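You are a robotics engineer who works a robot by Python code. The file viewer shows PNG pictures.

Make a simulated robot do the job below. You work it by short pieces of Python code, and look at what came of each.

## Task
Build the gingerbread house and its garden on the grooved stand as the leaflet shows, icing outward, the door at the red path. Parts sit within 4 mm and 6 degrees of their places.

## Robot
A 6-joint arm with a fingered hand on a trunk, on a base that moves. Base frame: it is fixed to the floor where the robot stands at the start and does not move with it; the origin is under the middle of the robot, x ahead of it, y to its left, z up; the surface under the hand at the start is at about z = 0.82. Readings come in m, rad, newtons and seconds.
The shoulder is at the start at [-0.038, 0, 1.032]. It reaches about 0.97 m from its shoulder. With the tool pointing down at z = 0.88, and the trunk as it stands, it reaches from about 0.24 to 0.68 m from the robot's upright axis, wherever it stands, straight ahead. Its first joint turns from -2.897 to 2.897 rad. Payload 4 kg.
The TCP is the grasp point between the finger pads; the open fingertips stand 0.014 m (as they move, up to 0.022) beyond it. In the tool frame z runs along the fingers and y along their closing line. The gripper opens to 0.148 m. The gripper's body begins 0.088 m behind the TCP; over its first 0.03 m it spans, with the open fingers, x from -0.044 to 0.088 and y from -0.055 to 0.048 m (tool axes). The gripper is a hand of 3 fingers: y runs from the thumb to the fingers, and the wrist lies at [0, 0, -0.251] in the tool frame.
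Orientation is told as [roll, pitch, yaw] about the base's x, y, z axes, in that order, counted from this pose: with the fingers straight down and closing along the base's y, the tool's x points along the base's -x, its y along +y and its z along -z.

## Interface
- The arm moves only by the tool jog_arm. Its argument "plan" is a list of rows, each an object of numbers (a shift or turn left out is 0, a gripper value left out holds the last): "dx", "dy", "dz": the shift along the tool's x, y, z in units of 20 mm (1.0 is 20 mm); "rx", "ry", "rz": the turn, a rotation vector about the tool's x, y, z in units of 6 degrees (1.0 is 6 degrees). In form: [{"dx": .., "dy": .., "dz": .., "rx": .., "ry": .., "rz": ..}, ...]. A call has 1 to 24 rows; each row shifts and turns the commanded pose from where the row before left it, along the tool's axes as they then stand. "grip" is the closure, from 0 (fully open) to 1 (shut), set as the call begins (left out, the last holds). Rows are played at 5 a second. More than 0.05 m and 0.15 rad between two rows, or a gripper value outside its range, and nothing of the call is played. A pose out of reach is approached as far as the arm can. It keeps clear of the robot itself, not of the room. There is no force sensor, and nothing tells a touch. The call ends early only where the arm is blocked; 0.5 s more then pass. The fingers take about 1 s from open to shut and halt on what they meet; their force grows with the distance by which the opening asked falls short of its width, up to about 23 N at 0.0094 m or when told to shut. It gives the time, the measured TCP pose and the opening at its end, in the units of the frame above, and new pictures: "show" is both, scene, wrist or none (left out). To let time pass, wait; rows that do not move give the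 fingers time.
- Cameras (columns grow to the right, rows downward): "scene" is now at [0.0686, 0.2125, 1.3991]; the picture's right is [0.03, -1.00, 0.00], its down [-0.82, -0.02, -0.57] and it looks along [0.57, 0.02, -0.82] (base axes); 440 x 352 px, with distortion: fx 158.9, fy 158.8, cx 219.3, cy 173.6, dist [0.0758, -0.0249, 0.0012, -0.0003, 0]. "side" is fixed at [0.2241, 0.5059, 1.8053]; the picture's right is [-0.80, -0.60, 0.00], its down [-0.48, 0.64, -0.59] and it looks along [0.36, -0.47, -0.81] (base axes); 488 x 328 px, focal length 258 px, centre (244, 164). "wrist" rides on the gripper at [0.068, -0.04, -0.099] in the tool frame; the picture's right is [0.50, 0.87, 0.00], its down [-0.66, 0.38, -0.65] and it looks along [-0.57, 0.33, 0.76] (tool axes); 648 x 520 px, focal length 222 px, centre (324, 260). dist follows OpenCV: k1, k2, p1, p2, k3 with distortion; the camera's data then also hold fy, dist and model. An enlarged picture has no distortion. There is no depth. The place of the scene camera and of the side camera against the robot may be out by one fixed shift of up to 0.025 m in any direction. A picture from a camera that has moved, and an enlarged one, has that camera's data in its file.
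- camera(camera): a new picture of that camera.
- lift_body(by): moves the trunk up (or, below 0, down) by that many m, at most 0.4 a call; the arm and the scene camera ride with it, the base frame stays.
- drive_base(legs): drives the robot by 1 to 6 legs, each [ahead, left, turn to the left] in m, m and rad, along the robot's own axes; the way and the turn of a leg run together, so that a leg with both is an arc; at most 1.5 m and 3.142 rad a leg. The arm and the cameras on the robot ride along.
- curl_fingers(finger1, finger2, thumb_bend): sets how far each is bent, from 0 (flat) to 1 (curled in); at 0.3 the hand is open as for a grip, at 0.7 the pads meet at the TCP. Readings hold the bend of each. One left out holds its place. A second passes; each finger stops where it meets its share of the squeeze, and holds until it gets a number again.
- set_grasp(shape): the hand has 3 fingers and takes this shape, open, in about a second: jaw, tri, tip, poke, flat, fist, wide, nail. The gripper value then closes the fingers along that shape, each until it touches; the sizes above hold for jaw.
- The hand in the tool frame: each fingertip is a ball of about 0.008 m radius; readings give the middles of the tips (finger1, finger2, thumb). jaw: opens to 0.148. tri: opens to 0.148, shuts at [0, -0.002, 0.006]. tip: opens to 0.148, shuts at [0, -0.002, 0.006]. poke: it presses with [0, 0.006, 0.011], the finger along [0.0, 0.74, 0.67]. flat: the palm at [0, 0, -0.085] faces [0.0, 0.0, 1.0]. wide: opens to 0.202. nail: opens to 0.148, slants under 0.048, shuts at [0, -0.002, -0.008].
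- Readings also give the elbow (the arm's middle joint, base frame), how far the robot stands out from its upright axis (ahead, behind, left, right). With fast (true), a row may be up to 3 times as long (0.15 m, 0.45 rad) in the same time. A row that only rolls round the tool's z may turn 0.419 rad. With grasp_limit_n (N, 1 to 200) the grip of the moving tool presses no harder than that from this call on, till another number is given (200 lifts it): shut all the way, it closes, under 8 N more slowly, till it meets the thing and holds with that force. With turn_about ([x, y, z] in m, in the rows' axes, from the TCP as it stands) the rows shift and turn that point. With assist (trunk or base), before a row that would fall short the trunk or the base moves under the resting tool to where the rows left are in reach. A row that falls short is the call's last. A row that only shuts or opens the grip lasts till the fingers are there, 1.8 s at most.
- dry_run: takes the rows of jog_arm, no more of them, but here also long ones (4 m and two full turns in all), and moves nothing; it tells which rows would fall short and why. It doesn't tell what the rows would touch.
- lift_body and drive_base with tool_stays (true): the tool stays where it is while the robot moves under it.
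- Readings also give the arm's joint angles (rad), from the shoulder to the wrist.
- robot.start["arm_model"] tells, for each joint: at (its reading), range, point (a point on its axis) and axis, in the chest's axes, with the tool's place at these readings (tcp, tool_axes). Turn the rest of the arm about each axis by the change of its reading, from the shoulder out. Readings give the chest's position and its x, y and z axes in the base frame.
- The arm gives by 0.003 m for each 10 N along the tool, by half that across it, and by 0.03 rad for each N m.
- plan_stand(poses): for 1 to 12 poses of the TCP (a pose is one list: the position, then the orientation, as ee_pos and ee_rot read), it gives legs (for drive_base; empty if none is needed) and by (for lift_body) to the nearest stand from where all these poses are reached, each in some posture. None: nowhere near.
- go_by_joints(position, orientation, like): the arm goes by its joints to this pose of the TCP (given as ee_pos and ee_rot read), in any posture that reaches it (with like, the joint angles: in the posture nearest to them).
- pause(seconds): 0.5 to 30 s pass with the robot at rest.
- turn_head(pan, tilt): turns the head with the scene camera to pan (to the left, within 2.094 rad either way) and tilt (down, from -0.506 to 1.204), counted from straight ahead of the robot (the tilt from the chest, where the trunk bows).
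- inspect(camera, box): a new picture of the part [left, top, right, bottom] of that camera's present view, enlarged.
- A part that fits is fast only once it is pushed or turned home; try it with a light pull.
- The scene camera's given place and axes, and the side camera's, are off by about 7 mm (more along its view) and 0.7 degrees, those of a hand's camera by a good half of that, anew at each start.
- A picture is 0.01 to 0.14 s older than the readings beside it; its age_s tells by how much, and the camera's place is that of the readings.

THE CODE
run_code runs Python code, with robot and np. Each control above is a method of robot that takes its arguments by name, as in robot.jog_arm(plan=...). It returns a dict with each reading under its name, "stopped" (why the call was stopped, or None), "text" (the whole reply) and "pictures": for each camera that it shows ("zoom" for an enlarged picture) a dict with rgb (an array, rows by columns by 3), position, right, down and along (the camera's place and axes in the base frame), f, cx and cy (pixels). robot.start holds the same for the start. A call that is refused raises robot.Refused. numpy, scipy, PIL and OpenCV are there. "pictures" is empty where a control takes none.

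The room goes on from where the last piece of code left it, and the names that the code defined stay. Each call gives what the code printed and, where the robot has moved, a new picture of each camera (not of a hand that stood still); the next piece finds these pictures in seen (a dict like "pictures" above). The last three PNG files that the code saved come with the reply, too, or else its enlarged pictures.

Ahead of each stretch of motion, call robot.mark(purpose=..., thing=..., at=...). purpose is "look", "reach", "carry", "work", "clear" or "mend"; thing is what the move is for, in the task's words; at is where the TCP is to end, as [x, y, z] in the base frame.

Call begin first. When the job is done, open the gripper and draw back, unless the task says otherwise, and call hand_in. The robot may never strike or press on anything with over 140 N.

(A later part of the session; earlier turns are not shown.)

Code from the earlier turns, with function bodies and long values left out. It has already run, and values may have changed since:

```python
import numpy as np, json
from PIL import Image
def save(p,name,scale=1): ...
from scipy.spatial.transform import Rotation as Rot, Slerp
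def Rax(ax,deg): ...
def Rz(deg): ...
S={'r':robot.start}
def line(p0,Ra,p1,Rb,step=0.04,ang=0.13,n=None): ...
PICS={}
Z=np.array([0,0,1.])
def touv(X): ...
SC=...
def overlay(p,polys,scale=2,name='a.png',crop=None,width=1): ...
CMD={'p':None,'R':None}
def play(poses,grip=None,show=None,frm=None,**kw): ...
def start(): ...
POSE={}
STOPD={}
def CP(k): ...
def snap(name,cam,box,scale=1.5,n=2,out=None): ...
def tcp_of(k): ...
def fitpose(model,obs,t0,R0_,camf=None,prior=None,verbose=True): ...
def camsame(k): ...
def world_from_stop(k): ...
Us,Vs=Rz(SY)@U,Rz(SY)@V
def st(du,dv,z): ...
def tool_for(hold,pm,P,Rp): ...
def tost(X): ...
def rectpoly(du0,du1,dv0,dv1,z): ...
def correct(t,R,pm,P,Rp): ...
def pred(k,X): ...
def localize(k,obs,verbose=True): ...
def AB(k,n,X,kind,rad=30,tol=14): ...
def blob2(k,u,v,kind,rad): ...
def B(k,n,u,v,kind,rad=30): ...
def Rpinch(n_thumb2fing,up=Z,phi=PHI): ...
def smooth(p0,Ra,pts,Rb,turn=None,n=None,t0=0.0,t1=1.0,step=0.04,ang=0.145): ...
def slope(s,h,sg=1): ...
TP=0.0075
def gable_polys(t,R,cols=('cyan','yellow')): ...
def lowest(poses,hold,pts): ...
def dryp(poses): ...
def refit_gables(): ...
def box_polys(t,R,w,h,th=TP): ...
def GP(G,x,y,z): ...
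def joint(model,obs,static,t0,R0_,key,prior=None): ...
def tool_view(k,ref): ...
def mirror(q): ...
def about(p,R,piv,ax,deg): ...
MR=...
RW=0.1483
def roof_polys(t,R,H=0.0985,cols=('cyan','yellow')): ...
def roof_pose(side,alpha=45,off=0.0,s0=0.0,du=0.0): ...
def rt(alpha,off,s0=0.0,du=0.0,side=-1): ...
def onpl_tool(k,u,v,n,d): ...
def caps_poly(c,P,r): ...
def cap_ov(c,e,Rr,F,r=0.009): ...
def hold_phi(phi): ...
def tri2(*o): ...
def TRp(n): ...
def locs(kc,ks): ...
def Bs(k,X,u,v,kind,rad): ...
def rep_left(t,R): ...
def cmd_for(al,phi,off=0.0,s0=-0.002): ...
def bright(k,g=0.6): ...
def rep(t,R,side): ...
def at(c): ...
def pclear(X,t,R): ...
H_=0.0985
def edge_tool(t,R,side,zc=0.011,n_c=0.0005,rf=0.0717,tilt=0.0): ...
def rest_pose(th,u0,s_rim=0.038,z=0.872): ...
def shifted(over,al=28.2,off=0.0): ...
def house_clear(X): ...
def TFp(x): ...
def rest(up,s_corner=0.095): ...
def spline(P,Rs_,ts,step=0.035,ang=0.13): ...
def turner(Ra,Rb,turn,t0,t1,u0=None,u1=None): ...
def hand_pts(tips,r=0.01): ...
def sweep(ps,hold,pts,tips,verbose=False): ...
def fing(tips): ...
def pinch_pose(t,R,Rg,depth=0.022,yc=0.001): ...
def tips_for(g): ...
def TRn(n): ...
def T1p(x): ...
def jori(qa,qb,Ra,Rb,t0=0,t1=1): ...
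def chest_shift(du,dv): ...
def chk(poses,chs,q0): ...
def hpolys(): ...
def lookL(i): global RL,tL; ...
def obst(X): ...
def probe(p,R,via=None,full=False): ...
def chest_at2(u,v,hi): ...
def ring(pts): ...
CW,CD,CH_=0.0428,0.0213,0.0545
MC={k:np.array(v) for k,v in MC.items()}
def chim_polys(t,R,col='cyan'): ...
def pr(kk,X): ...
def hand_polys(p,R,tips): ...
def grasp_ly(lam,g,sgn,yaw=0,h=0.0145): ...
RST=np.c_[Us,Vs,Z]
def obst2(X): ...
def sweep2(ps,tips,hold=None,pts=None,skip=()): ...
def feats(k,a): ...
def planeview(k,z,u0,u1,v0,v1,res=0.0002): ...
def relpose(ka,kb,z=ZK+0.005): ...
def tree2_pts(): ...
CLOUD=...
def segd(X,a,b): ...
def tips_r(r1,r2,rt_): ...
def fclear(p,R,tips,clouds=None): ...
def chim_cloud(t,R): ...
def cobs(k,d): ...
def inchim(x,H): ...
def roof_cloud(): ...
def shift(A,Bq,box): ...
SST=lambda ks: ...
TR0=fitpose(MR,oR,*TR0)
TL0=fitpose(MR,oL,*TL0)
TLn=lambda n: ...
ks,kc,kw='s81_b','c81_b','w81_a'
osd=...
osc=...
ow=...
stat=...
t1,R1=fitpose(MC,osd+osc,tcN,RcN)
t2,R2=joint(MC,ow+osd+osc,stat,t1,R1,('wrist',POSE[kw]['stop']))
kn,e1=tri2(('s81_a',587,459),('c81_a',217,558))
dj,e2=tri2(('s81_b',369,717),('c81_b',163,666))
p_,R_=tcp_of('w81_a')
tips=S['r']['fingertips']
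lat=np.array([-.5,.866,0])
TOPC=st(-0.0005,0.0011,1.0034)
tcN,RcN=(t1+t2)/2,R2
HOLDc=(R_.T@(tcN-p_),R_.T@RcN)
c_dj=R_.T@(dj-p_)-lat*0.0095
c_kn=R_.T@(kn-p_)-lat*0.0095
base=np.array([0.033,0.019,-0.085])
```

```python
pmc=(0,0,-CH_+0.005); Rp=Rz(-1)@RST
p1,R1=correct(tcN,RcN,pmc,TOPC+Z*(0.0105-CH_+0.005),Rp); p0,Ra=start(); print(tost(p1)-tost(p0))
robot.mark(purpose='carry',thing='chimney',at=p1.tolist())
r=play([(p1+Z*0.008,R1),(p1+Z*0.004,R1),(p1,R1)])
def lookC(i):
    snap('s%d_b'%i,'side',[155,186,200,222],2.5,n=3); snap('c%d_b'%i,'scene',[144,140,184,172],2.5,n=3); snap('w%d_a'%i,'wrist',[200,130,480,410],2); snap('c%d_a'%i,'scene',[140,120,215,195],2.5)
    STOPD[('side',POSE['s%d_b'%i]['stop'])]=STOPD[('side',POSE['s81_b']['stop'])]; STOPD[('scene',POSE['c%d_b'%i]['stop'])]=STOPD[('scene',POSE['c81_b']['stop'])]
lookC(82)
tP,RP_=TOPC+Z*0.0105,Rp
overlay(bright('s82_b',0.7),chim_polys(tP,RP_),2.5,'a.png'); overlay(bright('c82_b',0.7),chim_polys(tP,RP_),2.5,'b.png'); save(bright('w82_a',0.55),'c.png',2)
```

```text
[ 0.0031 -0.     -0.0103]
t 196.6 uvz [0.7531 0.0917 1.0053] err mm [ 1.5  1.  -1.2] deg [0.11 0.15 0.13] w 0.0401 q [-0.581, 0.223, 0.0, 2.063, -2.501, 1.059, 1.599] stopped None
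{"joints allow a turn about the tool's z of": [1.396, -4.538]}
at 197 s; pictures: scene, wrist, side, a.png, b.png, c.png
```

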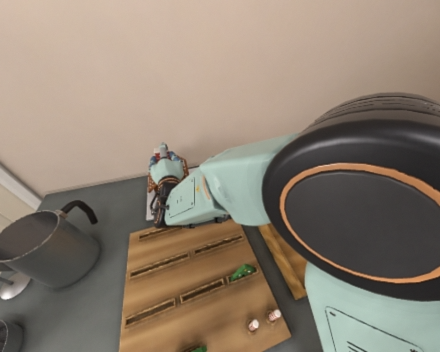

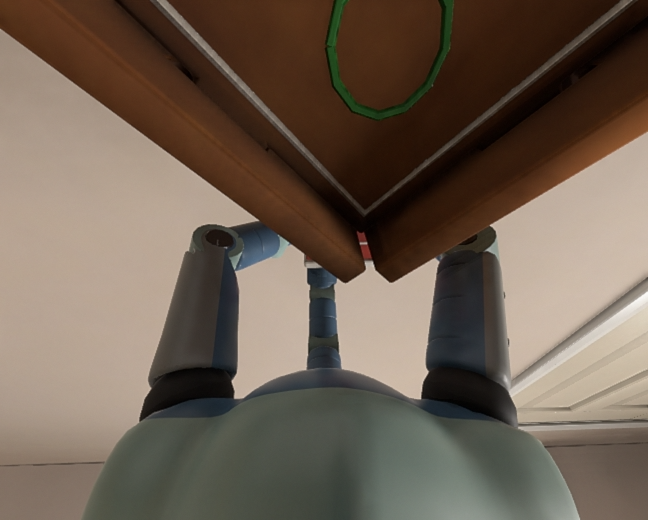

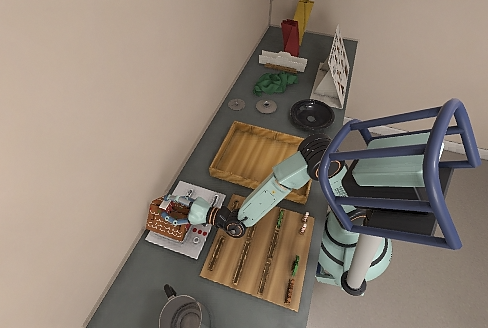

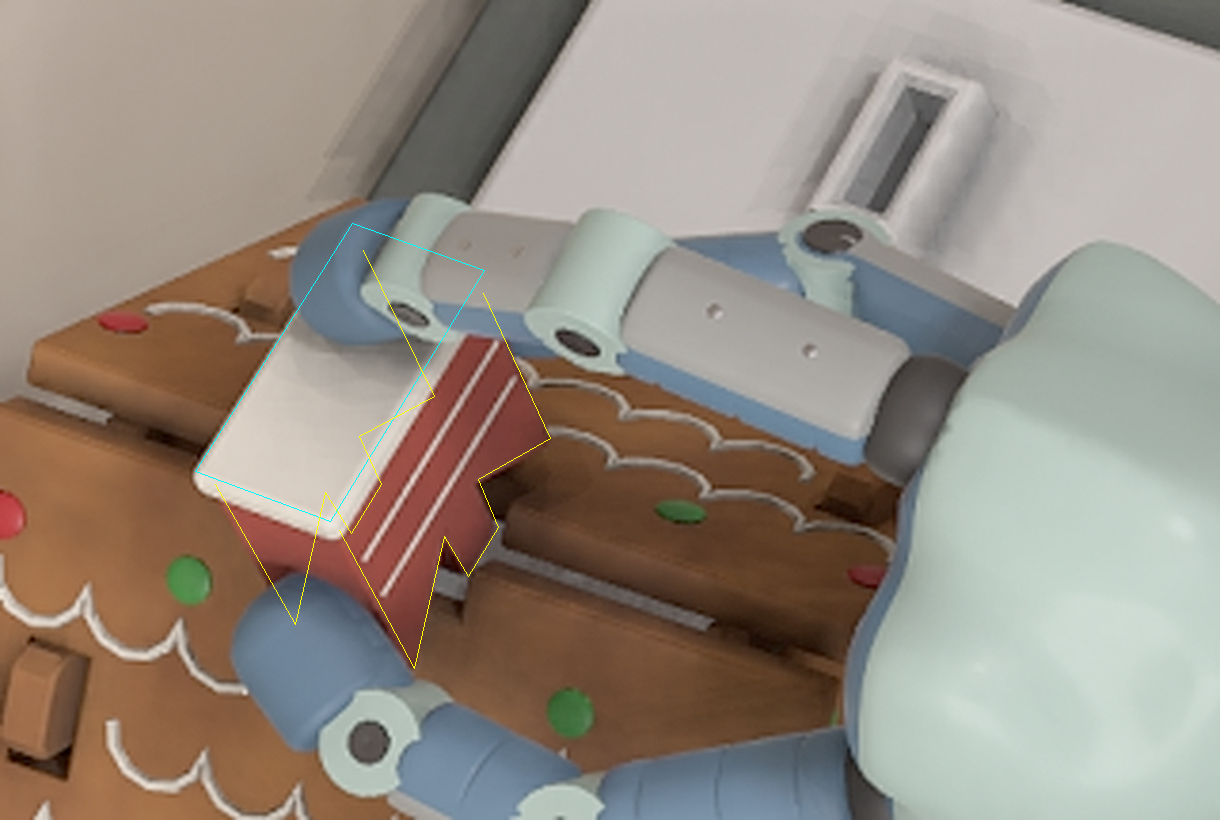

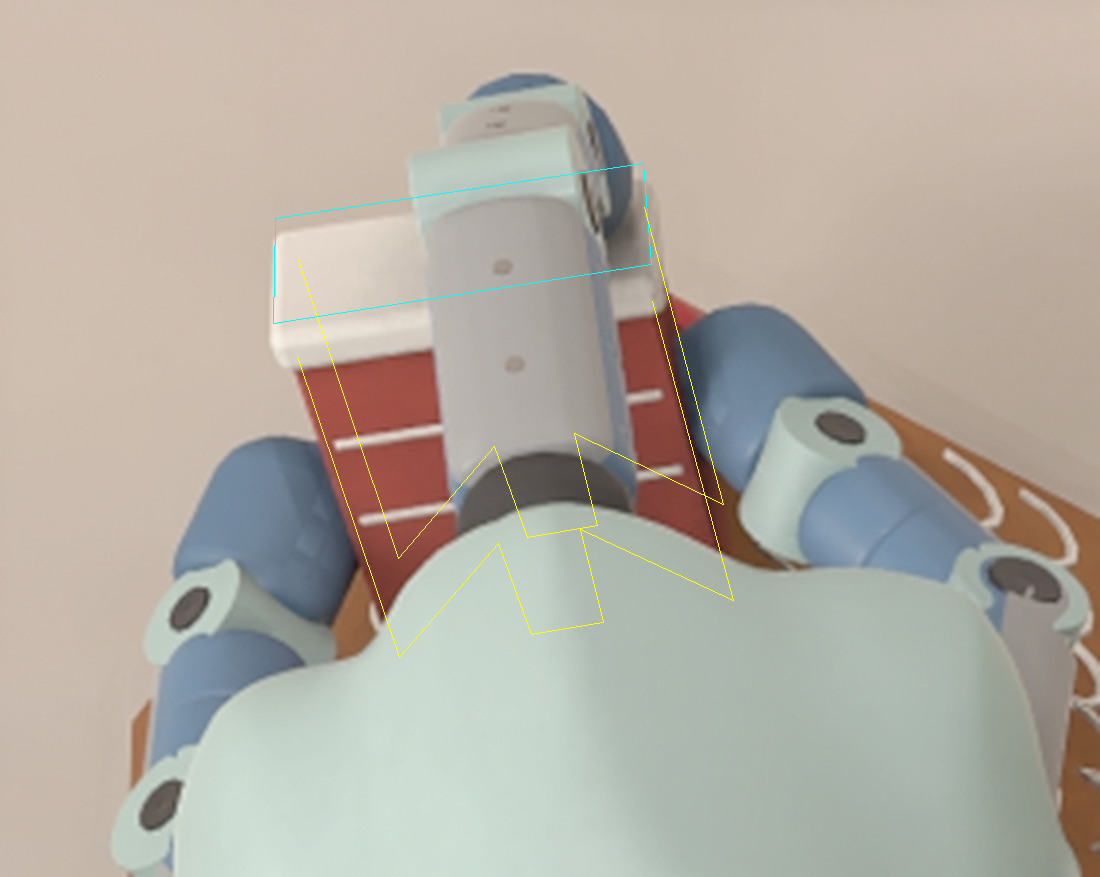

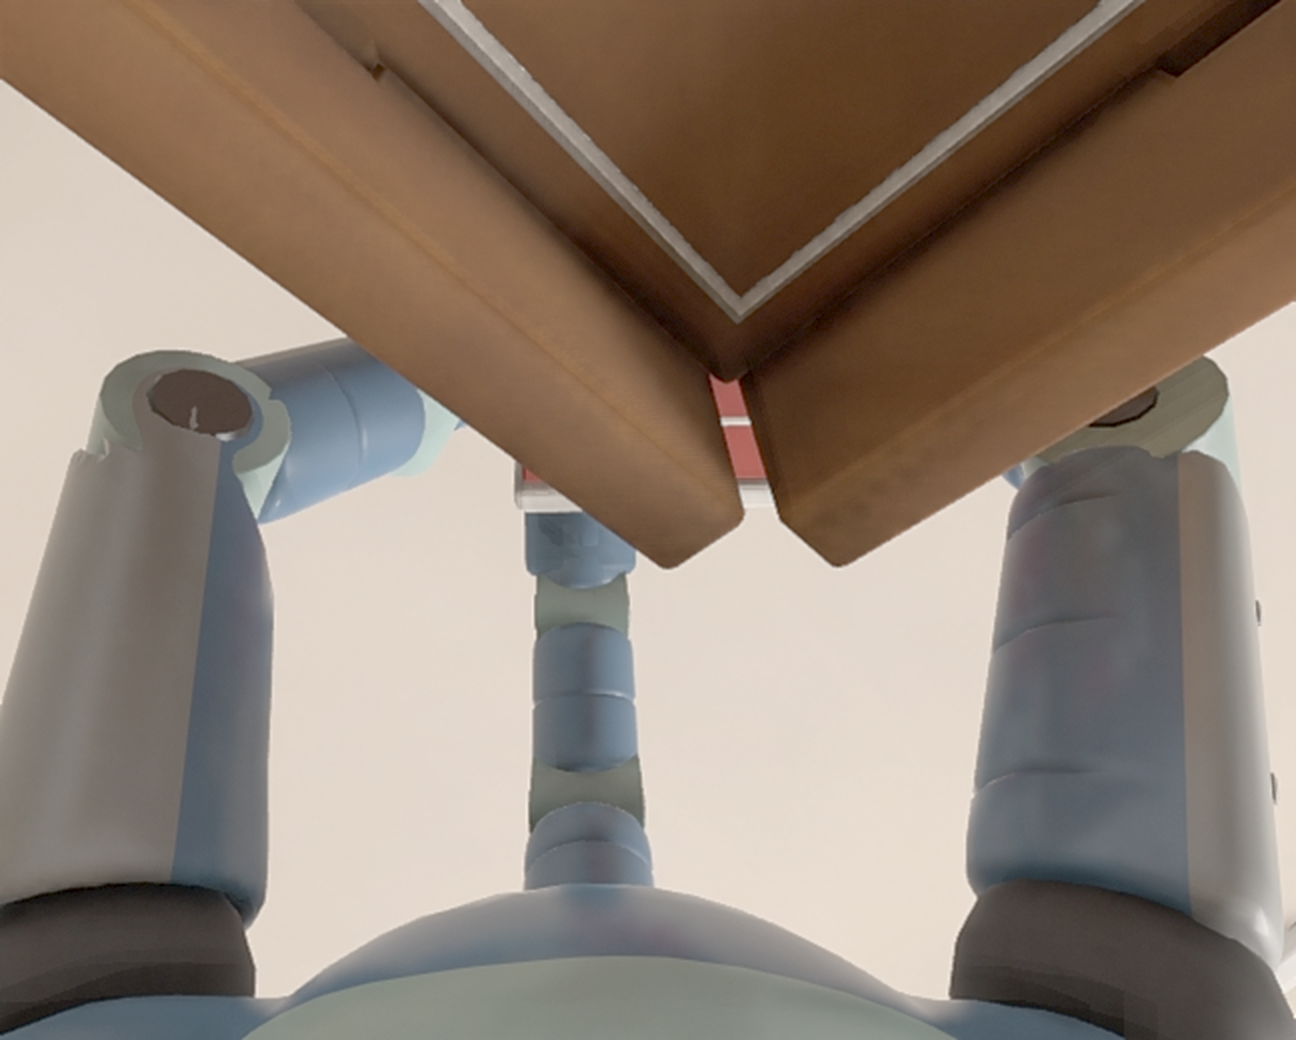

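```python
def fitC(i,sd,sc,t0,R0_):
    ks,kc='s%d_b'%i,'c%d_b'%i; n=['l1FL','l1FR','l2FL','l2FR','capBL','capFL']
    t,R=fitpose(MC,[(ks,a,*b) for a,b in zip(n,sd)]+[(kc,a,*b) for a,b in zip(n,sc)],t0,R0_,prior=[.01,.01,.01,.006,.006,.006])
    print('top',(tost(t)-tost(TOPC))*1000,'tenon',(tost(t+R@np.array([0,0,-CH_]))-tost(TOPC-Z*CH_))*1000,'rot',np.degrees(Rot.from_matrix(R@RST.T).as_rotvec())@RST); return t,R
tcN,RcN=fitC(82,[(363,560),(496,342),(382,596),(515,378),(196,472),(331,524)],[(334,445),(662,395),(360,521),(683,469)],tP,RP_)
p0,Ra=start(); d=TOPC+Z*0.0012-tcN; d=Z*d[2]+0.5*(d-Z*d[2]); p1=p0+d; print(tost(p1)-tost(p0))
robot.mark(purpose='carry',thing='chimney',at=p1.tolist())
r=play(line(p0,Ra,p1,Ra,n=3)); print(r['fingertips'])
lookC(83); tP=TOPC+Z*0.0012
overlay(bright('s83_b',0.7),chim_polys(tP,RP_),2.5,'a.png'); overlay(bright('c83_b',0.7),chim_polys(tP,RP_),2.5,'b.png')
```

```text
res [2.5, 1.3, 2.0, 0.8, 1.0, 1.1, 0.1, 1.7, 0.3, 1.2]
sd [0.29 0.17 0.3  0.28 0.34 0.28]
top [ 0.2186  0.2672 10.4618] tenon [ 0.3952  0.3333 10.4622] rot [ 0.0711 -0.1851 -0.9509]
[-0.0001 -0.0001 -0.0093]
t 197.6 uvz [0.7518 0.0921 0.9972] err mm [ 0.2  1.6 -0.1] deg [0.06 0.09 0.05] w 0.0399 q [-0.578, 0.241, 0.0, 2.068, -2.512, 1.079, 1.616] stopped None
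{"joints allow a turn about the tool's z of": [1.396, -4.538]}
[[0.0323, 0.0242, 0.0075], [-0.0185, 0.0073, 0.0082], [0.0002, -0.02, 0.0069]]
at 198 s; pictures: scene, wrist, side, a.png, b.png
```

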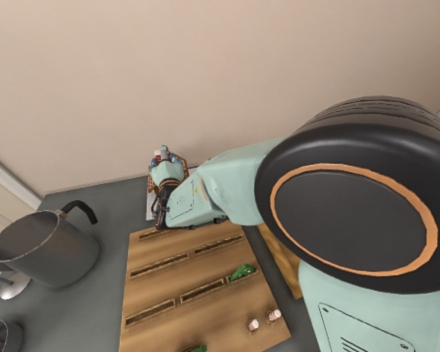

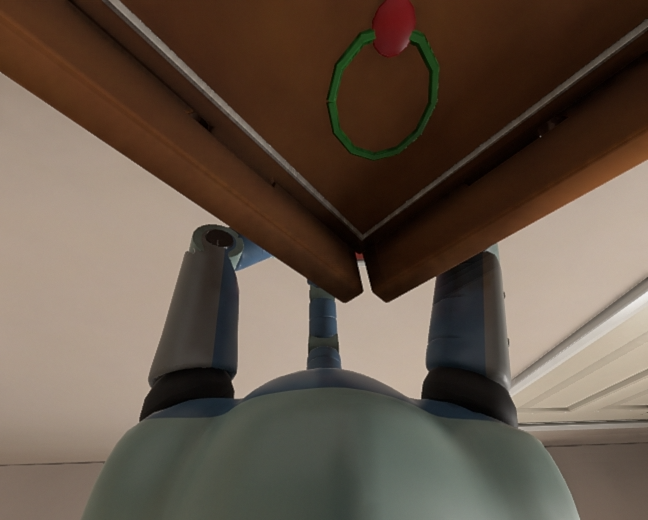

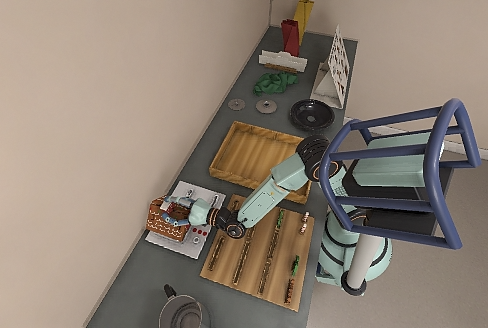

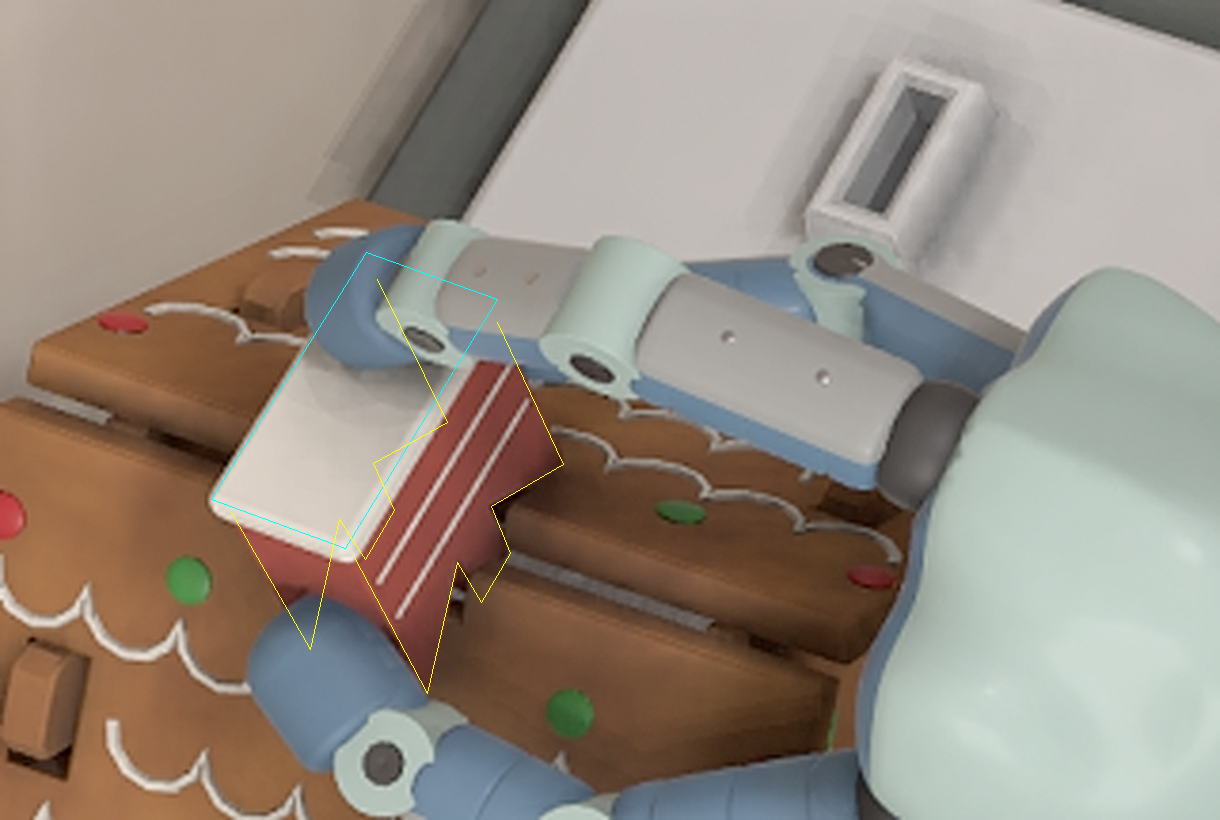

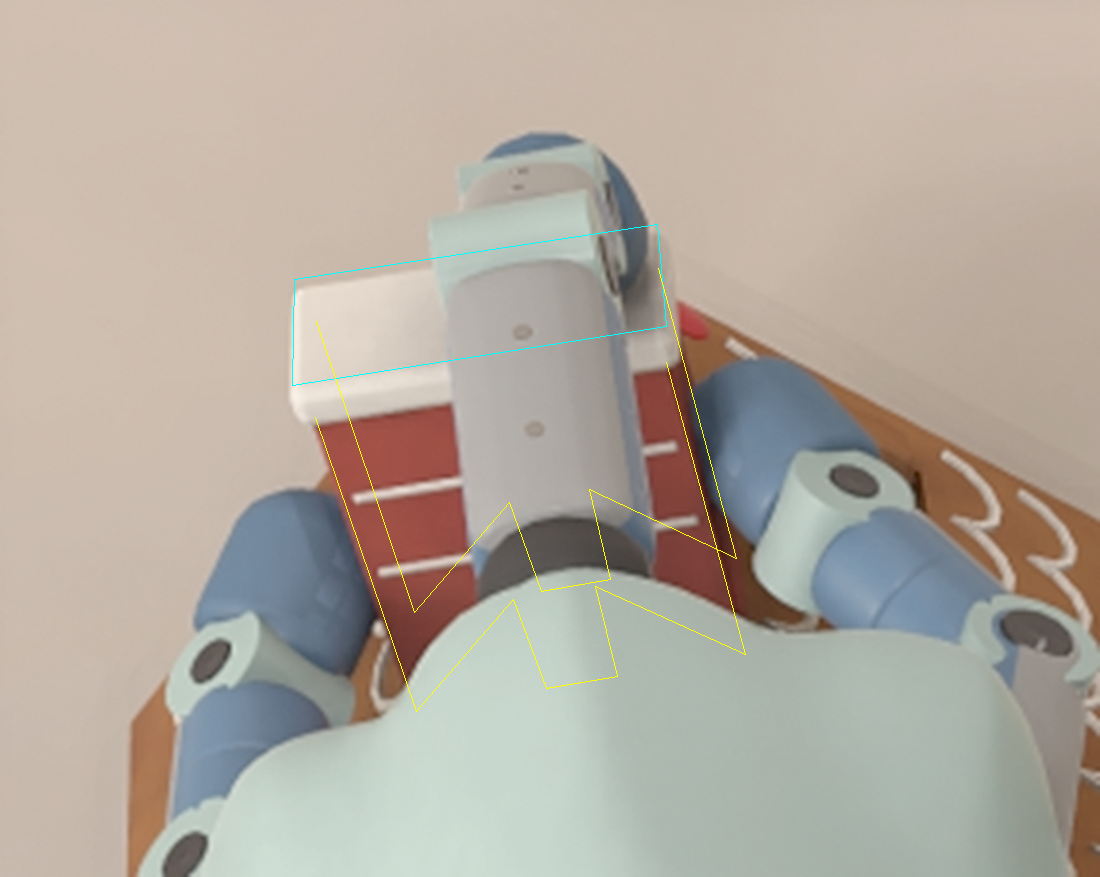

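```python
tcN,RcN=fitC(83,[(378,583),(508,366),(398,618),(527,401),(211,496),(346,548)],[(353,498),(677,446),(379,572),(698,520)],tP,RP_)
print([np.round(B('s83_b',*a)[2:],1).tolist() for a in(('g',189,580,'green',35),('g',570,713,'green',35),('r',123,322,'red',35),('g',681,512,'green',35))],[np.round(B('s81_b',*a)[2:],1).tolist() for a in(('g',189,580,'green',35),('g',570,713,'green',35),('r',123,322,'red',35),('g',681,512,'green',35))])
```

```text
res [2.2, 1.6, 2.0, 0.8, 0.6, 1.3, 0.1, 1.4, 0.3, 1.2]
sd [0.29 0.17 0.3  0.27 0.34 0.3 ]
top [ 0.178  -0.0239  2.1256] tenon [ 0.3199 -0.0379  2.1258] rot [-0.0137 -0.1493 -0.8578]
blob far s81_b g 558 728
[[188.3, 580.5], [569.7, 713.1], [122.8, 322.9], [681.2, 512.2]] [[188.5, 580.2], [570, 713], [122.7, 323.2], [681.0, 511.3]]
at 198 s; pictures: none, as the robot has not moved
```

```python
p0,Ra=start(); p1=p0-Z*0.0016
robot.mark(purpose='carry',thing='chimney',at=p1.tolist())
r=play([(p1,Ra),(p1,Ra)],grasp_limit_n=4); print(r['fingertips'],r['bend'])
lookC(84); tP=TOPC
overlay(bright('s84_b',0.7),chim_polys(tP,RP_),2.5,'a.png'); overlay(bright('c84_b',0.7),chim_polys(tP,RP_),2.5,'b.png')
```

```text
t 198.4 uvz [0.7522 0.0924 0.9959] err mm [0.6 1.9 0.2] deg [0.12 0.03 0.04] w 0.0411 q [-0.576, 0.243, 0.0, 2.068, -2.515, 1.08, 1.62] stopped None
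{"joints allow a turn about the tool's z of": [1.396, -4.538]}
[[0.0331, 0.0243, 0.0079], [-0.0203, 0.0097, 0.0086], [0.0, -0.0211, 0.0069]] [0.52, 0.62, 0.65]
at 198 s; pictures: scene, wrist, side, a.png, b.png
```

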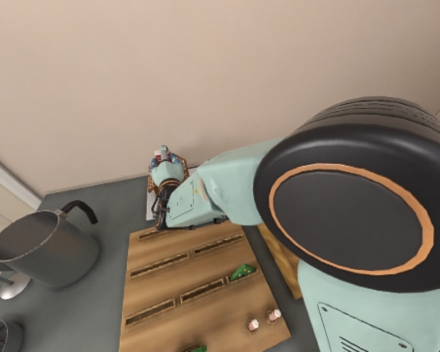

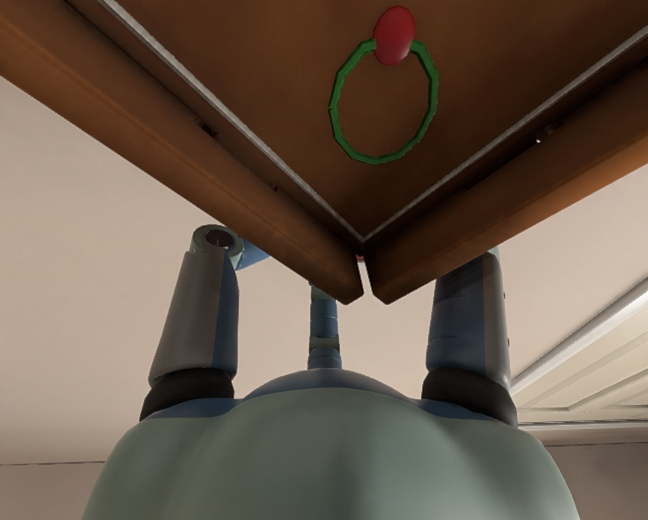

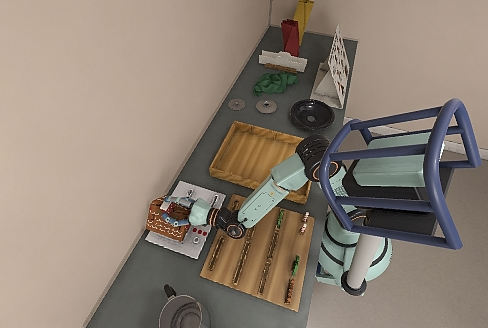

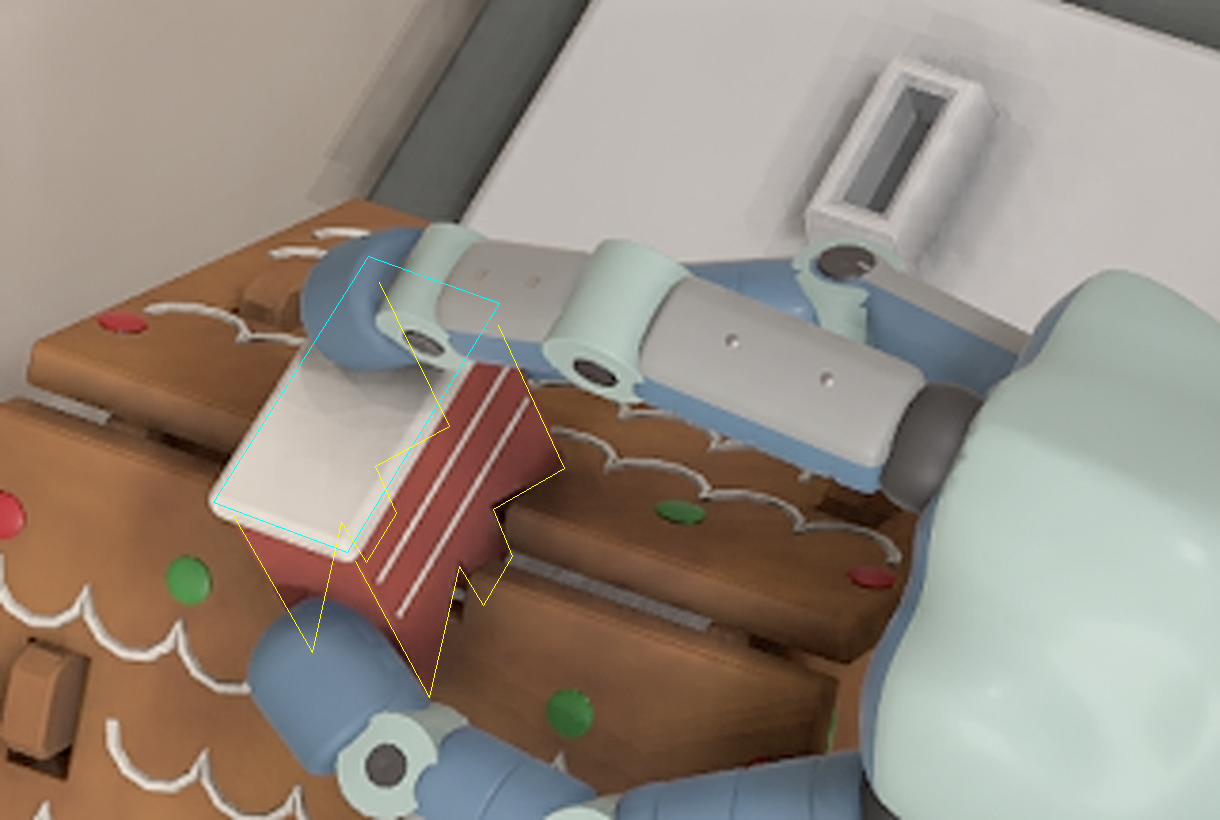

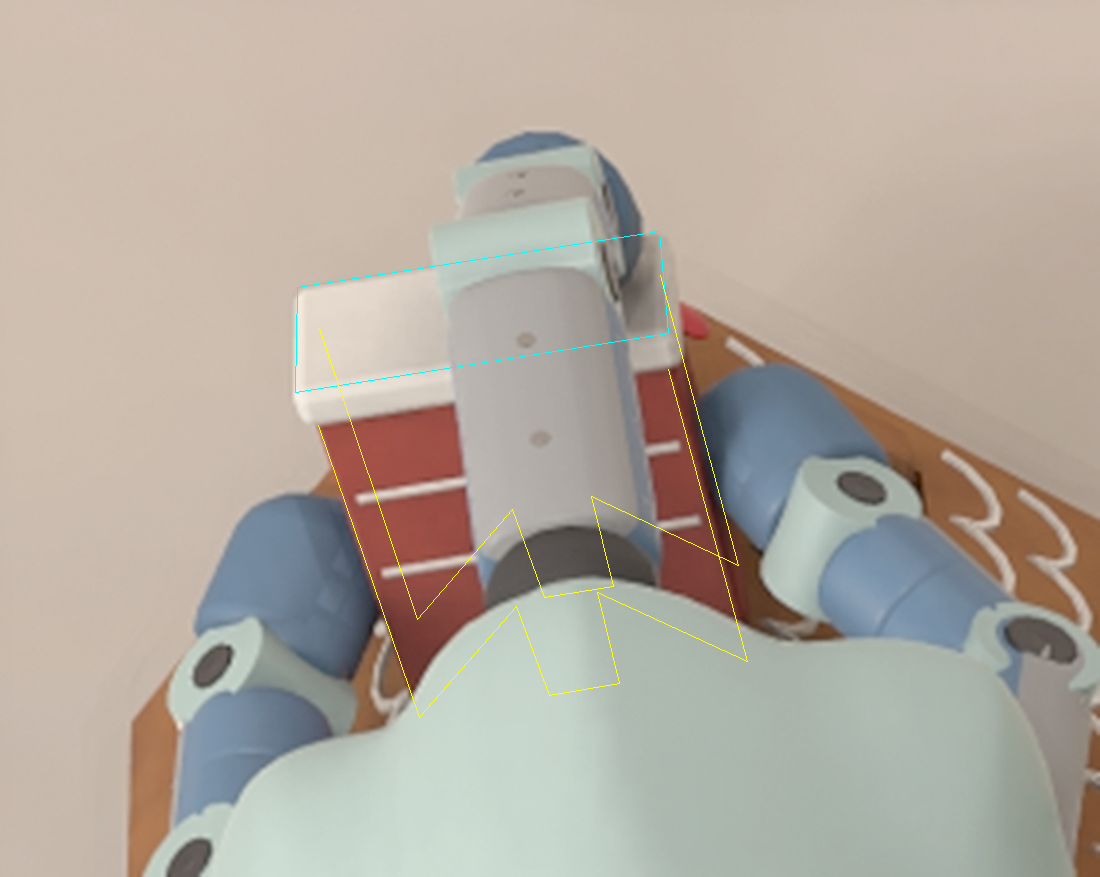

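```python
p0,Ra=start()
robot.mark(purpose='clear',thing='chimney',at=p0.tolist())
r=play([(p0,Ra)],grip=0.42); print(r['fingertips'],r['bend'])
lookC(85)
overlay(bright('s85_b',0.7),chim_polys(tP,RP_),2.5,'a.png'); overlay(bright('c85_b',0.7),chim_polys(tP,RP_),2.5,'b.png')
```

```text
t 200.0 uvz [0.752  0.0922 0.9949] err mm [ 0.5  1.7 -0.8] deg [0.17 0.12 0.  ] w 0.0868 q [-0.578, 0.244, 0.0, 2.07, -2.515, 1.08, 1.62] stopped None
{"joints allow a turn about the tool's z of": [1.396, -4.538]}
[[0.0448, 0.0258, 0.0059], [-0.0441, 0.0261, 0.0061], [0.0004, -0.0504, 0.0056]] [0.46, 0.47, 0.47]
at 200 s; pictures: scene, wrist, side, a.png, b.png
```

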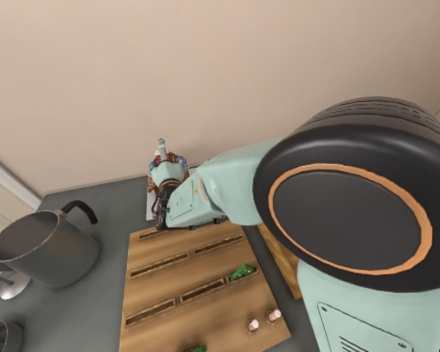

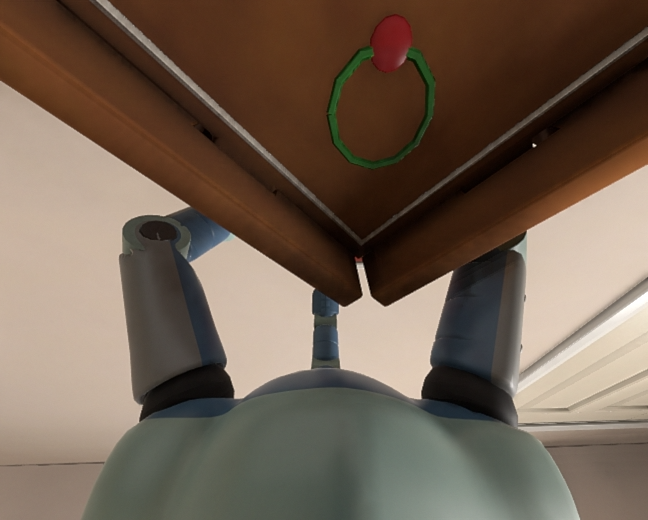

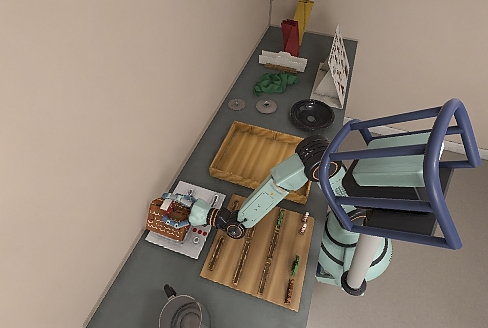

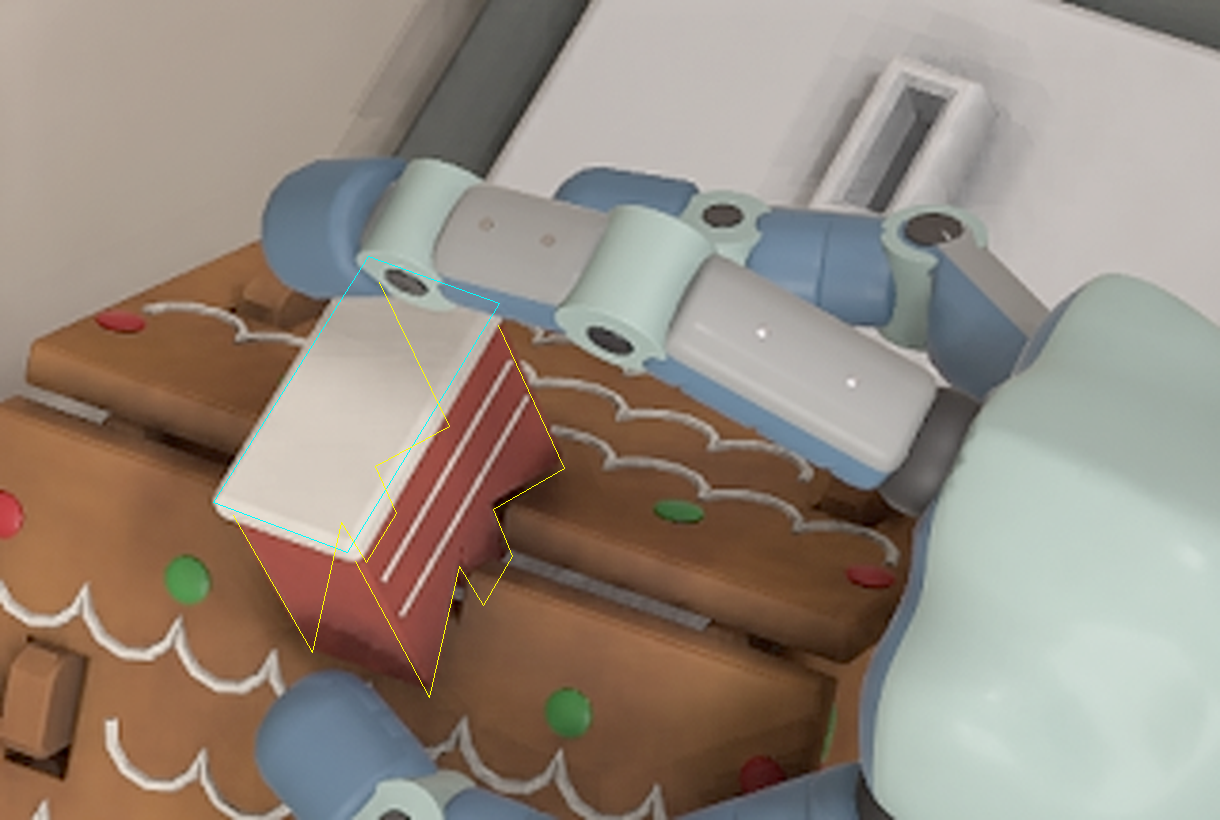

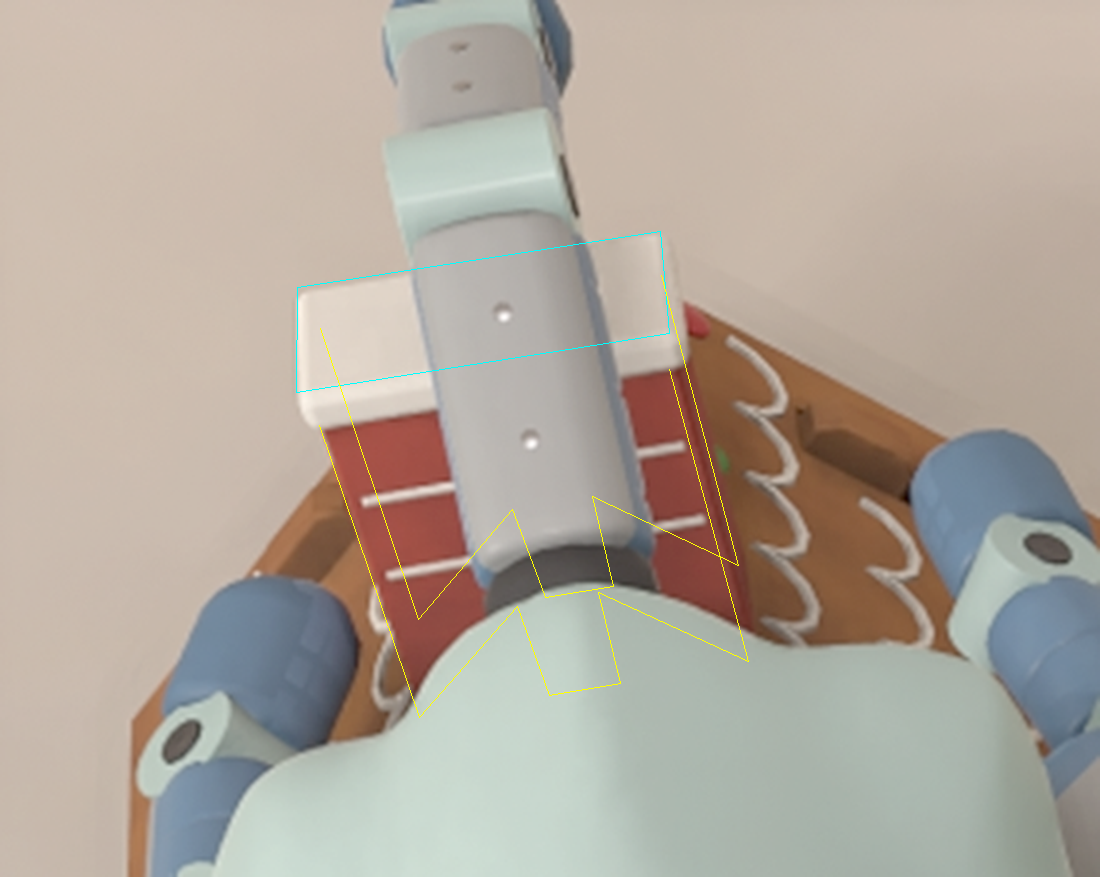

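```python
for k,f in (('w34_a','a'),('w34_c','b')): save(bright(k,0.75),f+'.png',SC[k]); print(k,SC[k],touv(CP(k)['position']))
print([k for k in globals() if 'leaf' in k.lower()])
ims=[Image.fromarray(PICS[k]['rgb']).resize((440,352)) for k in ['z4','z5','s_d','s_e','s_f','w0_a','w0_b','w0_c','c1_a','c1_b','c1_c','s_b']]
M=Image.new('RGB',(440*4,352*3))
for i,im in enumerate(ims): M.paste(im,(440*(i%4),352*(i//4)))
M.save('c.png')
```

```text
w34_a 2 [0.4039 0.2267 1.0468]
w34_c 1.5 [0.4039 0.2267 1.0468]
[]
at 200 s; pictures: a.png, b.png, c.png
```

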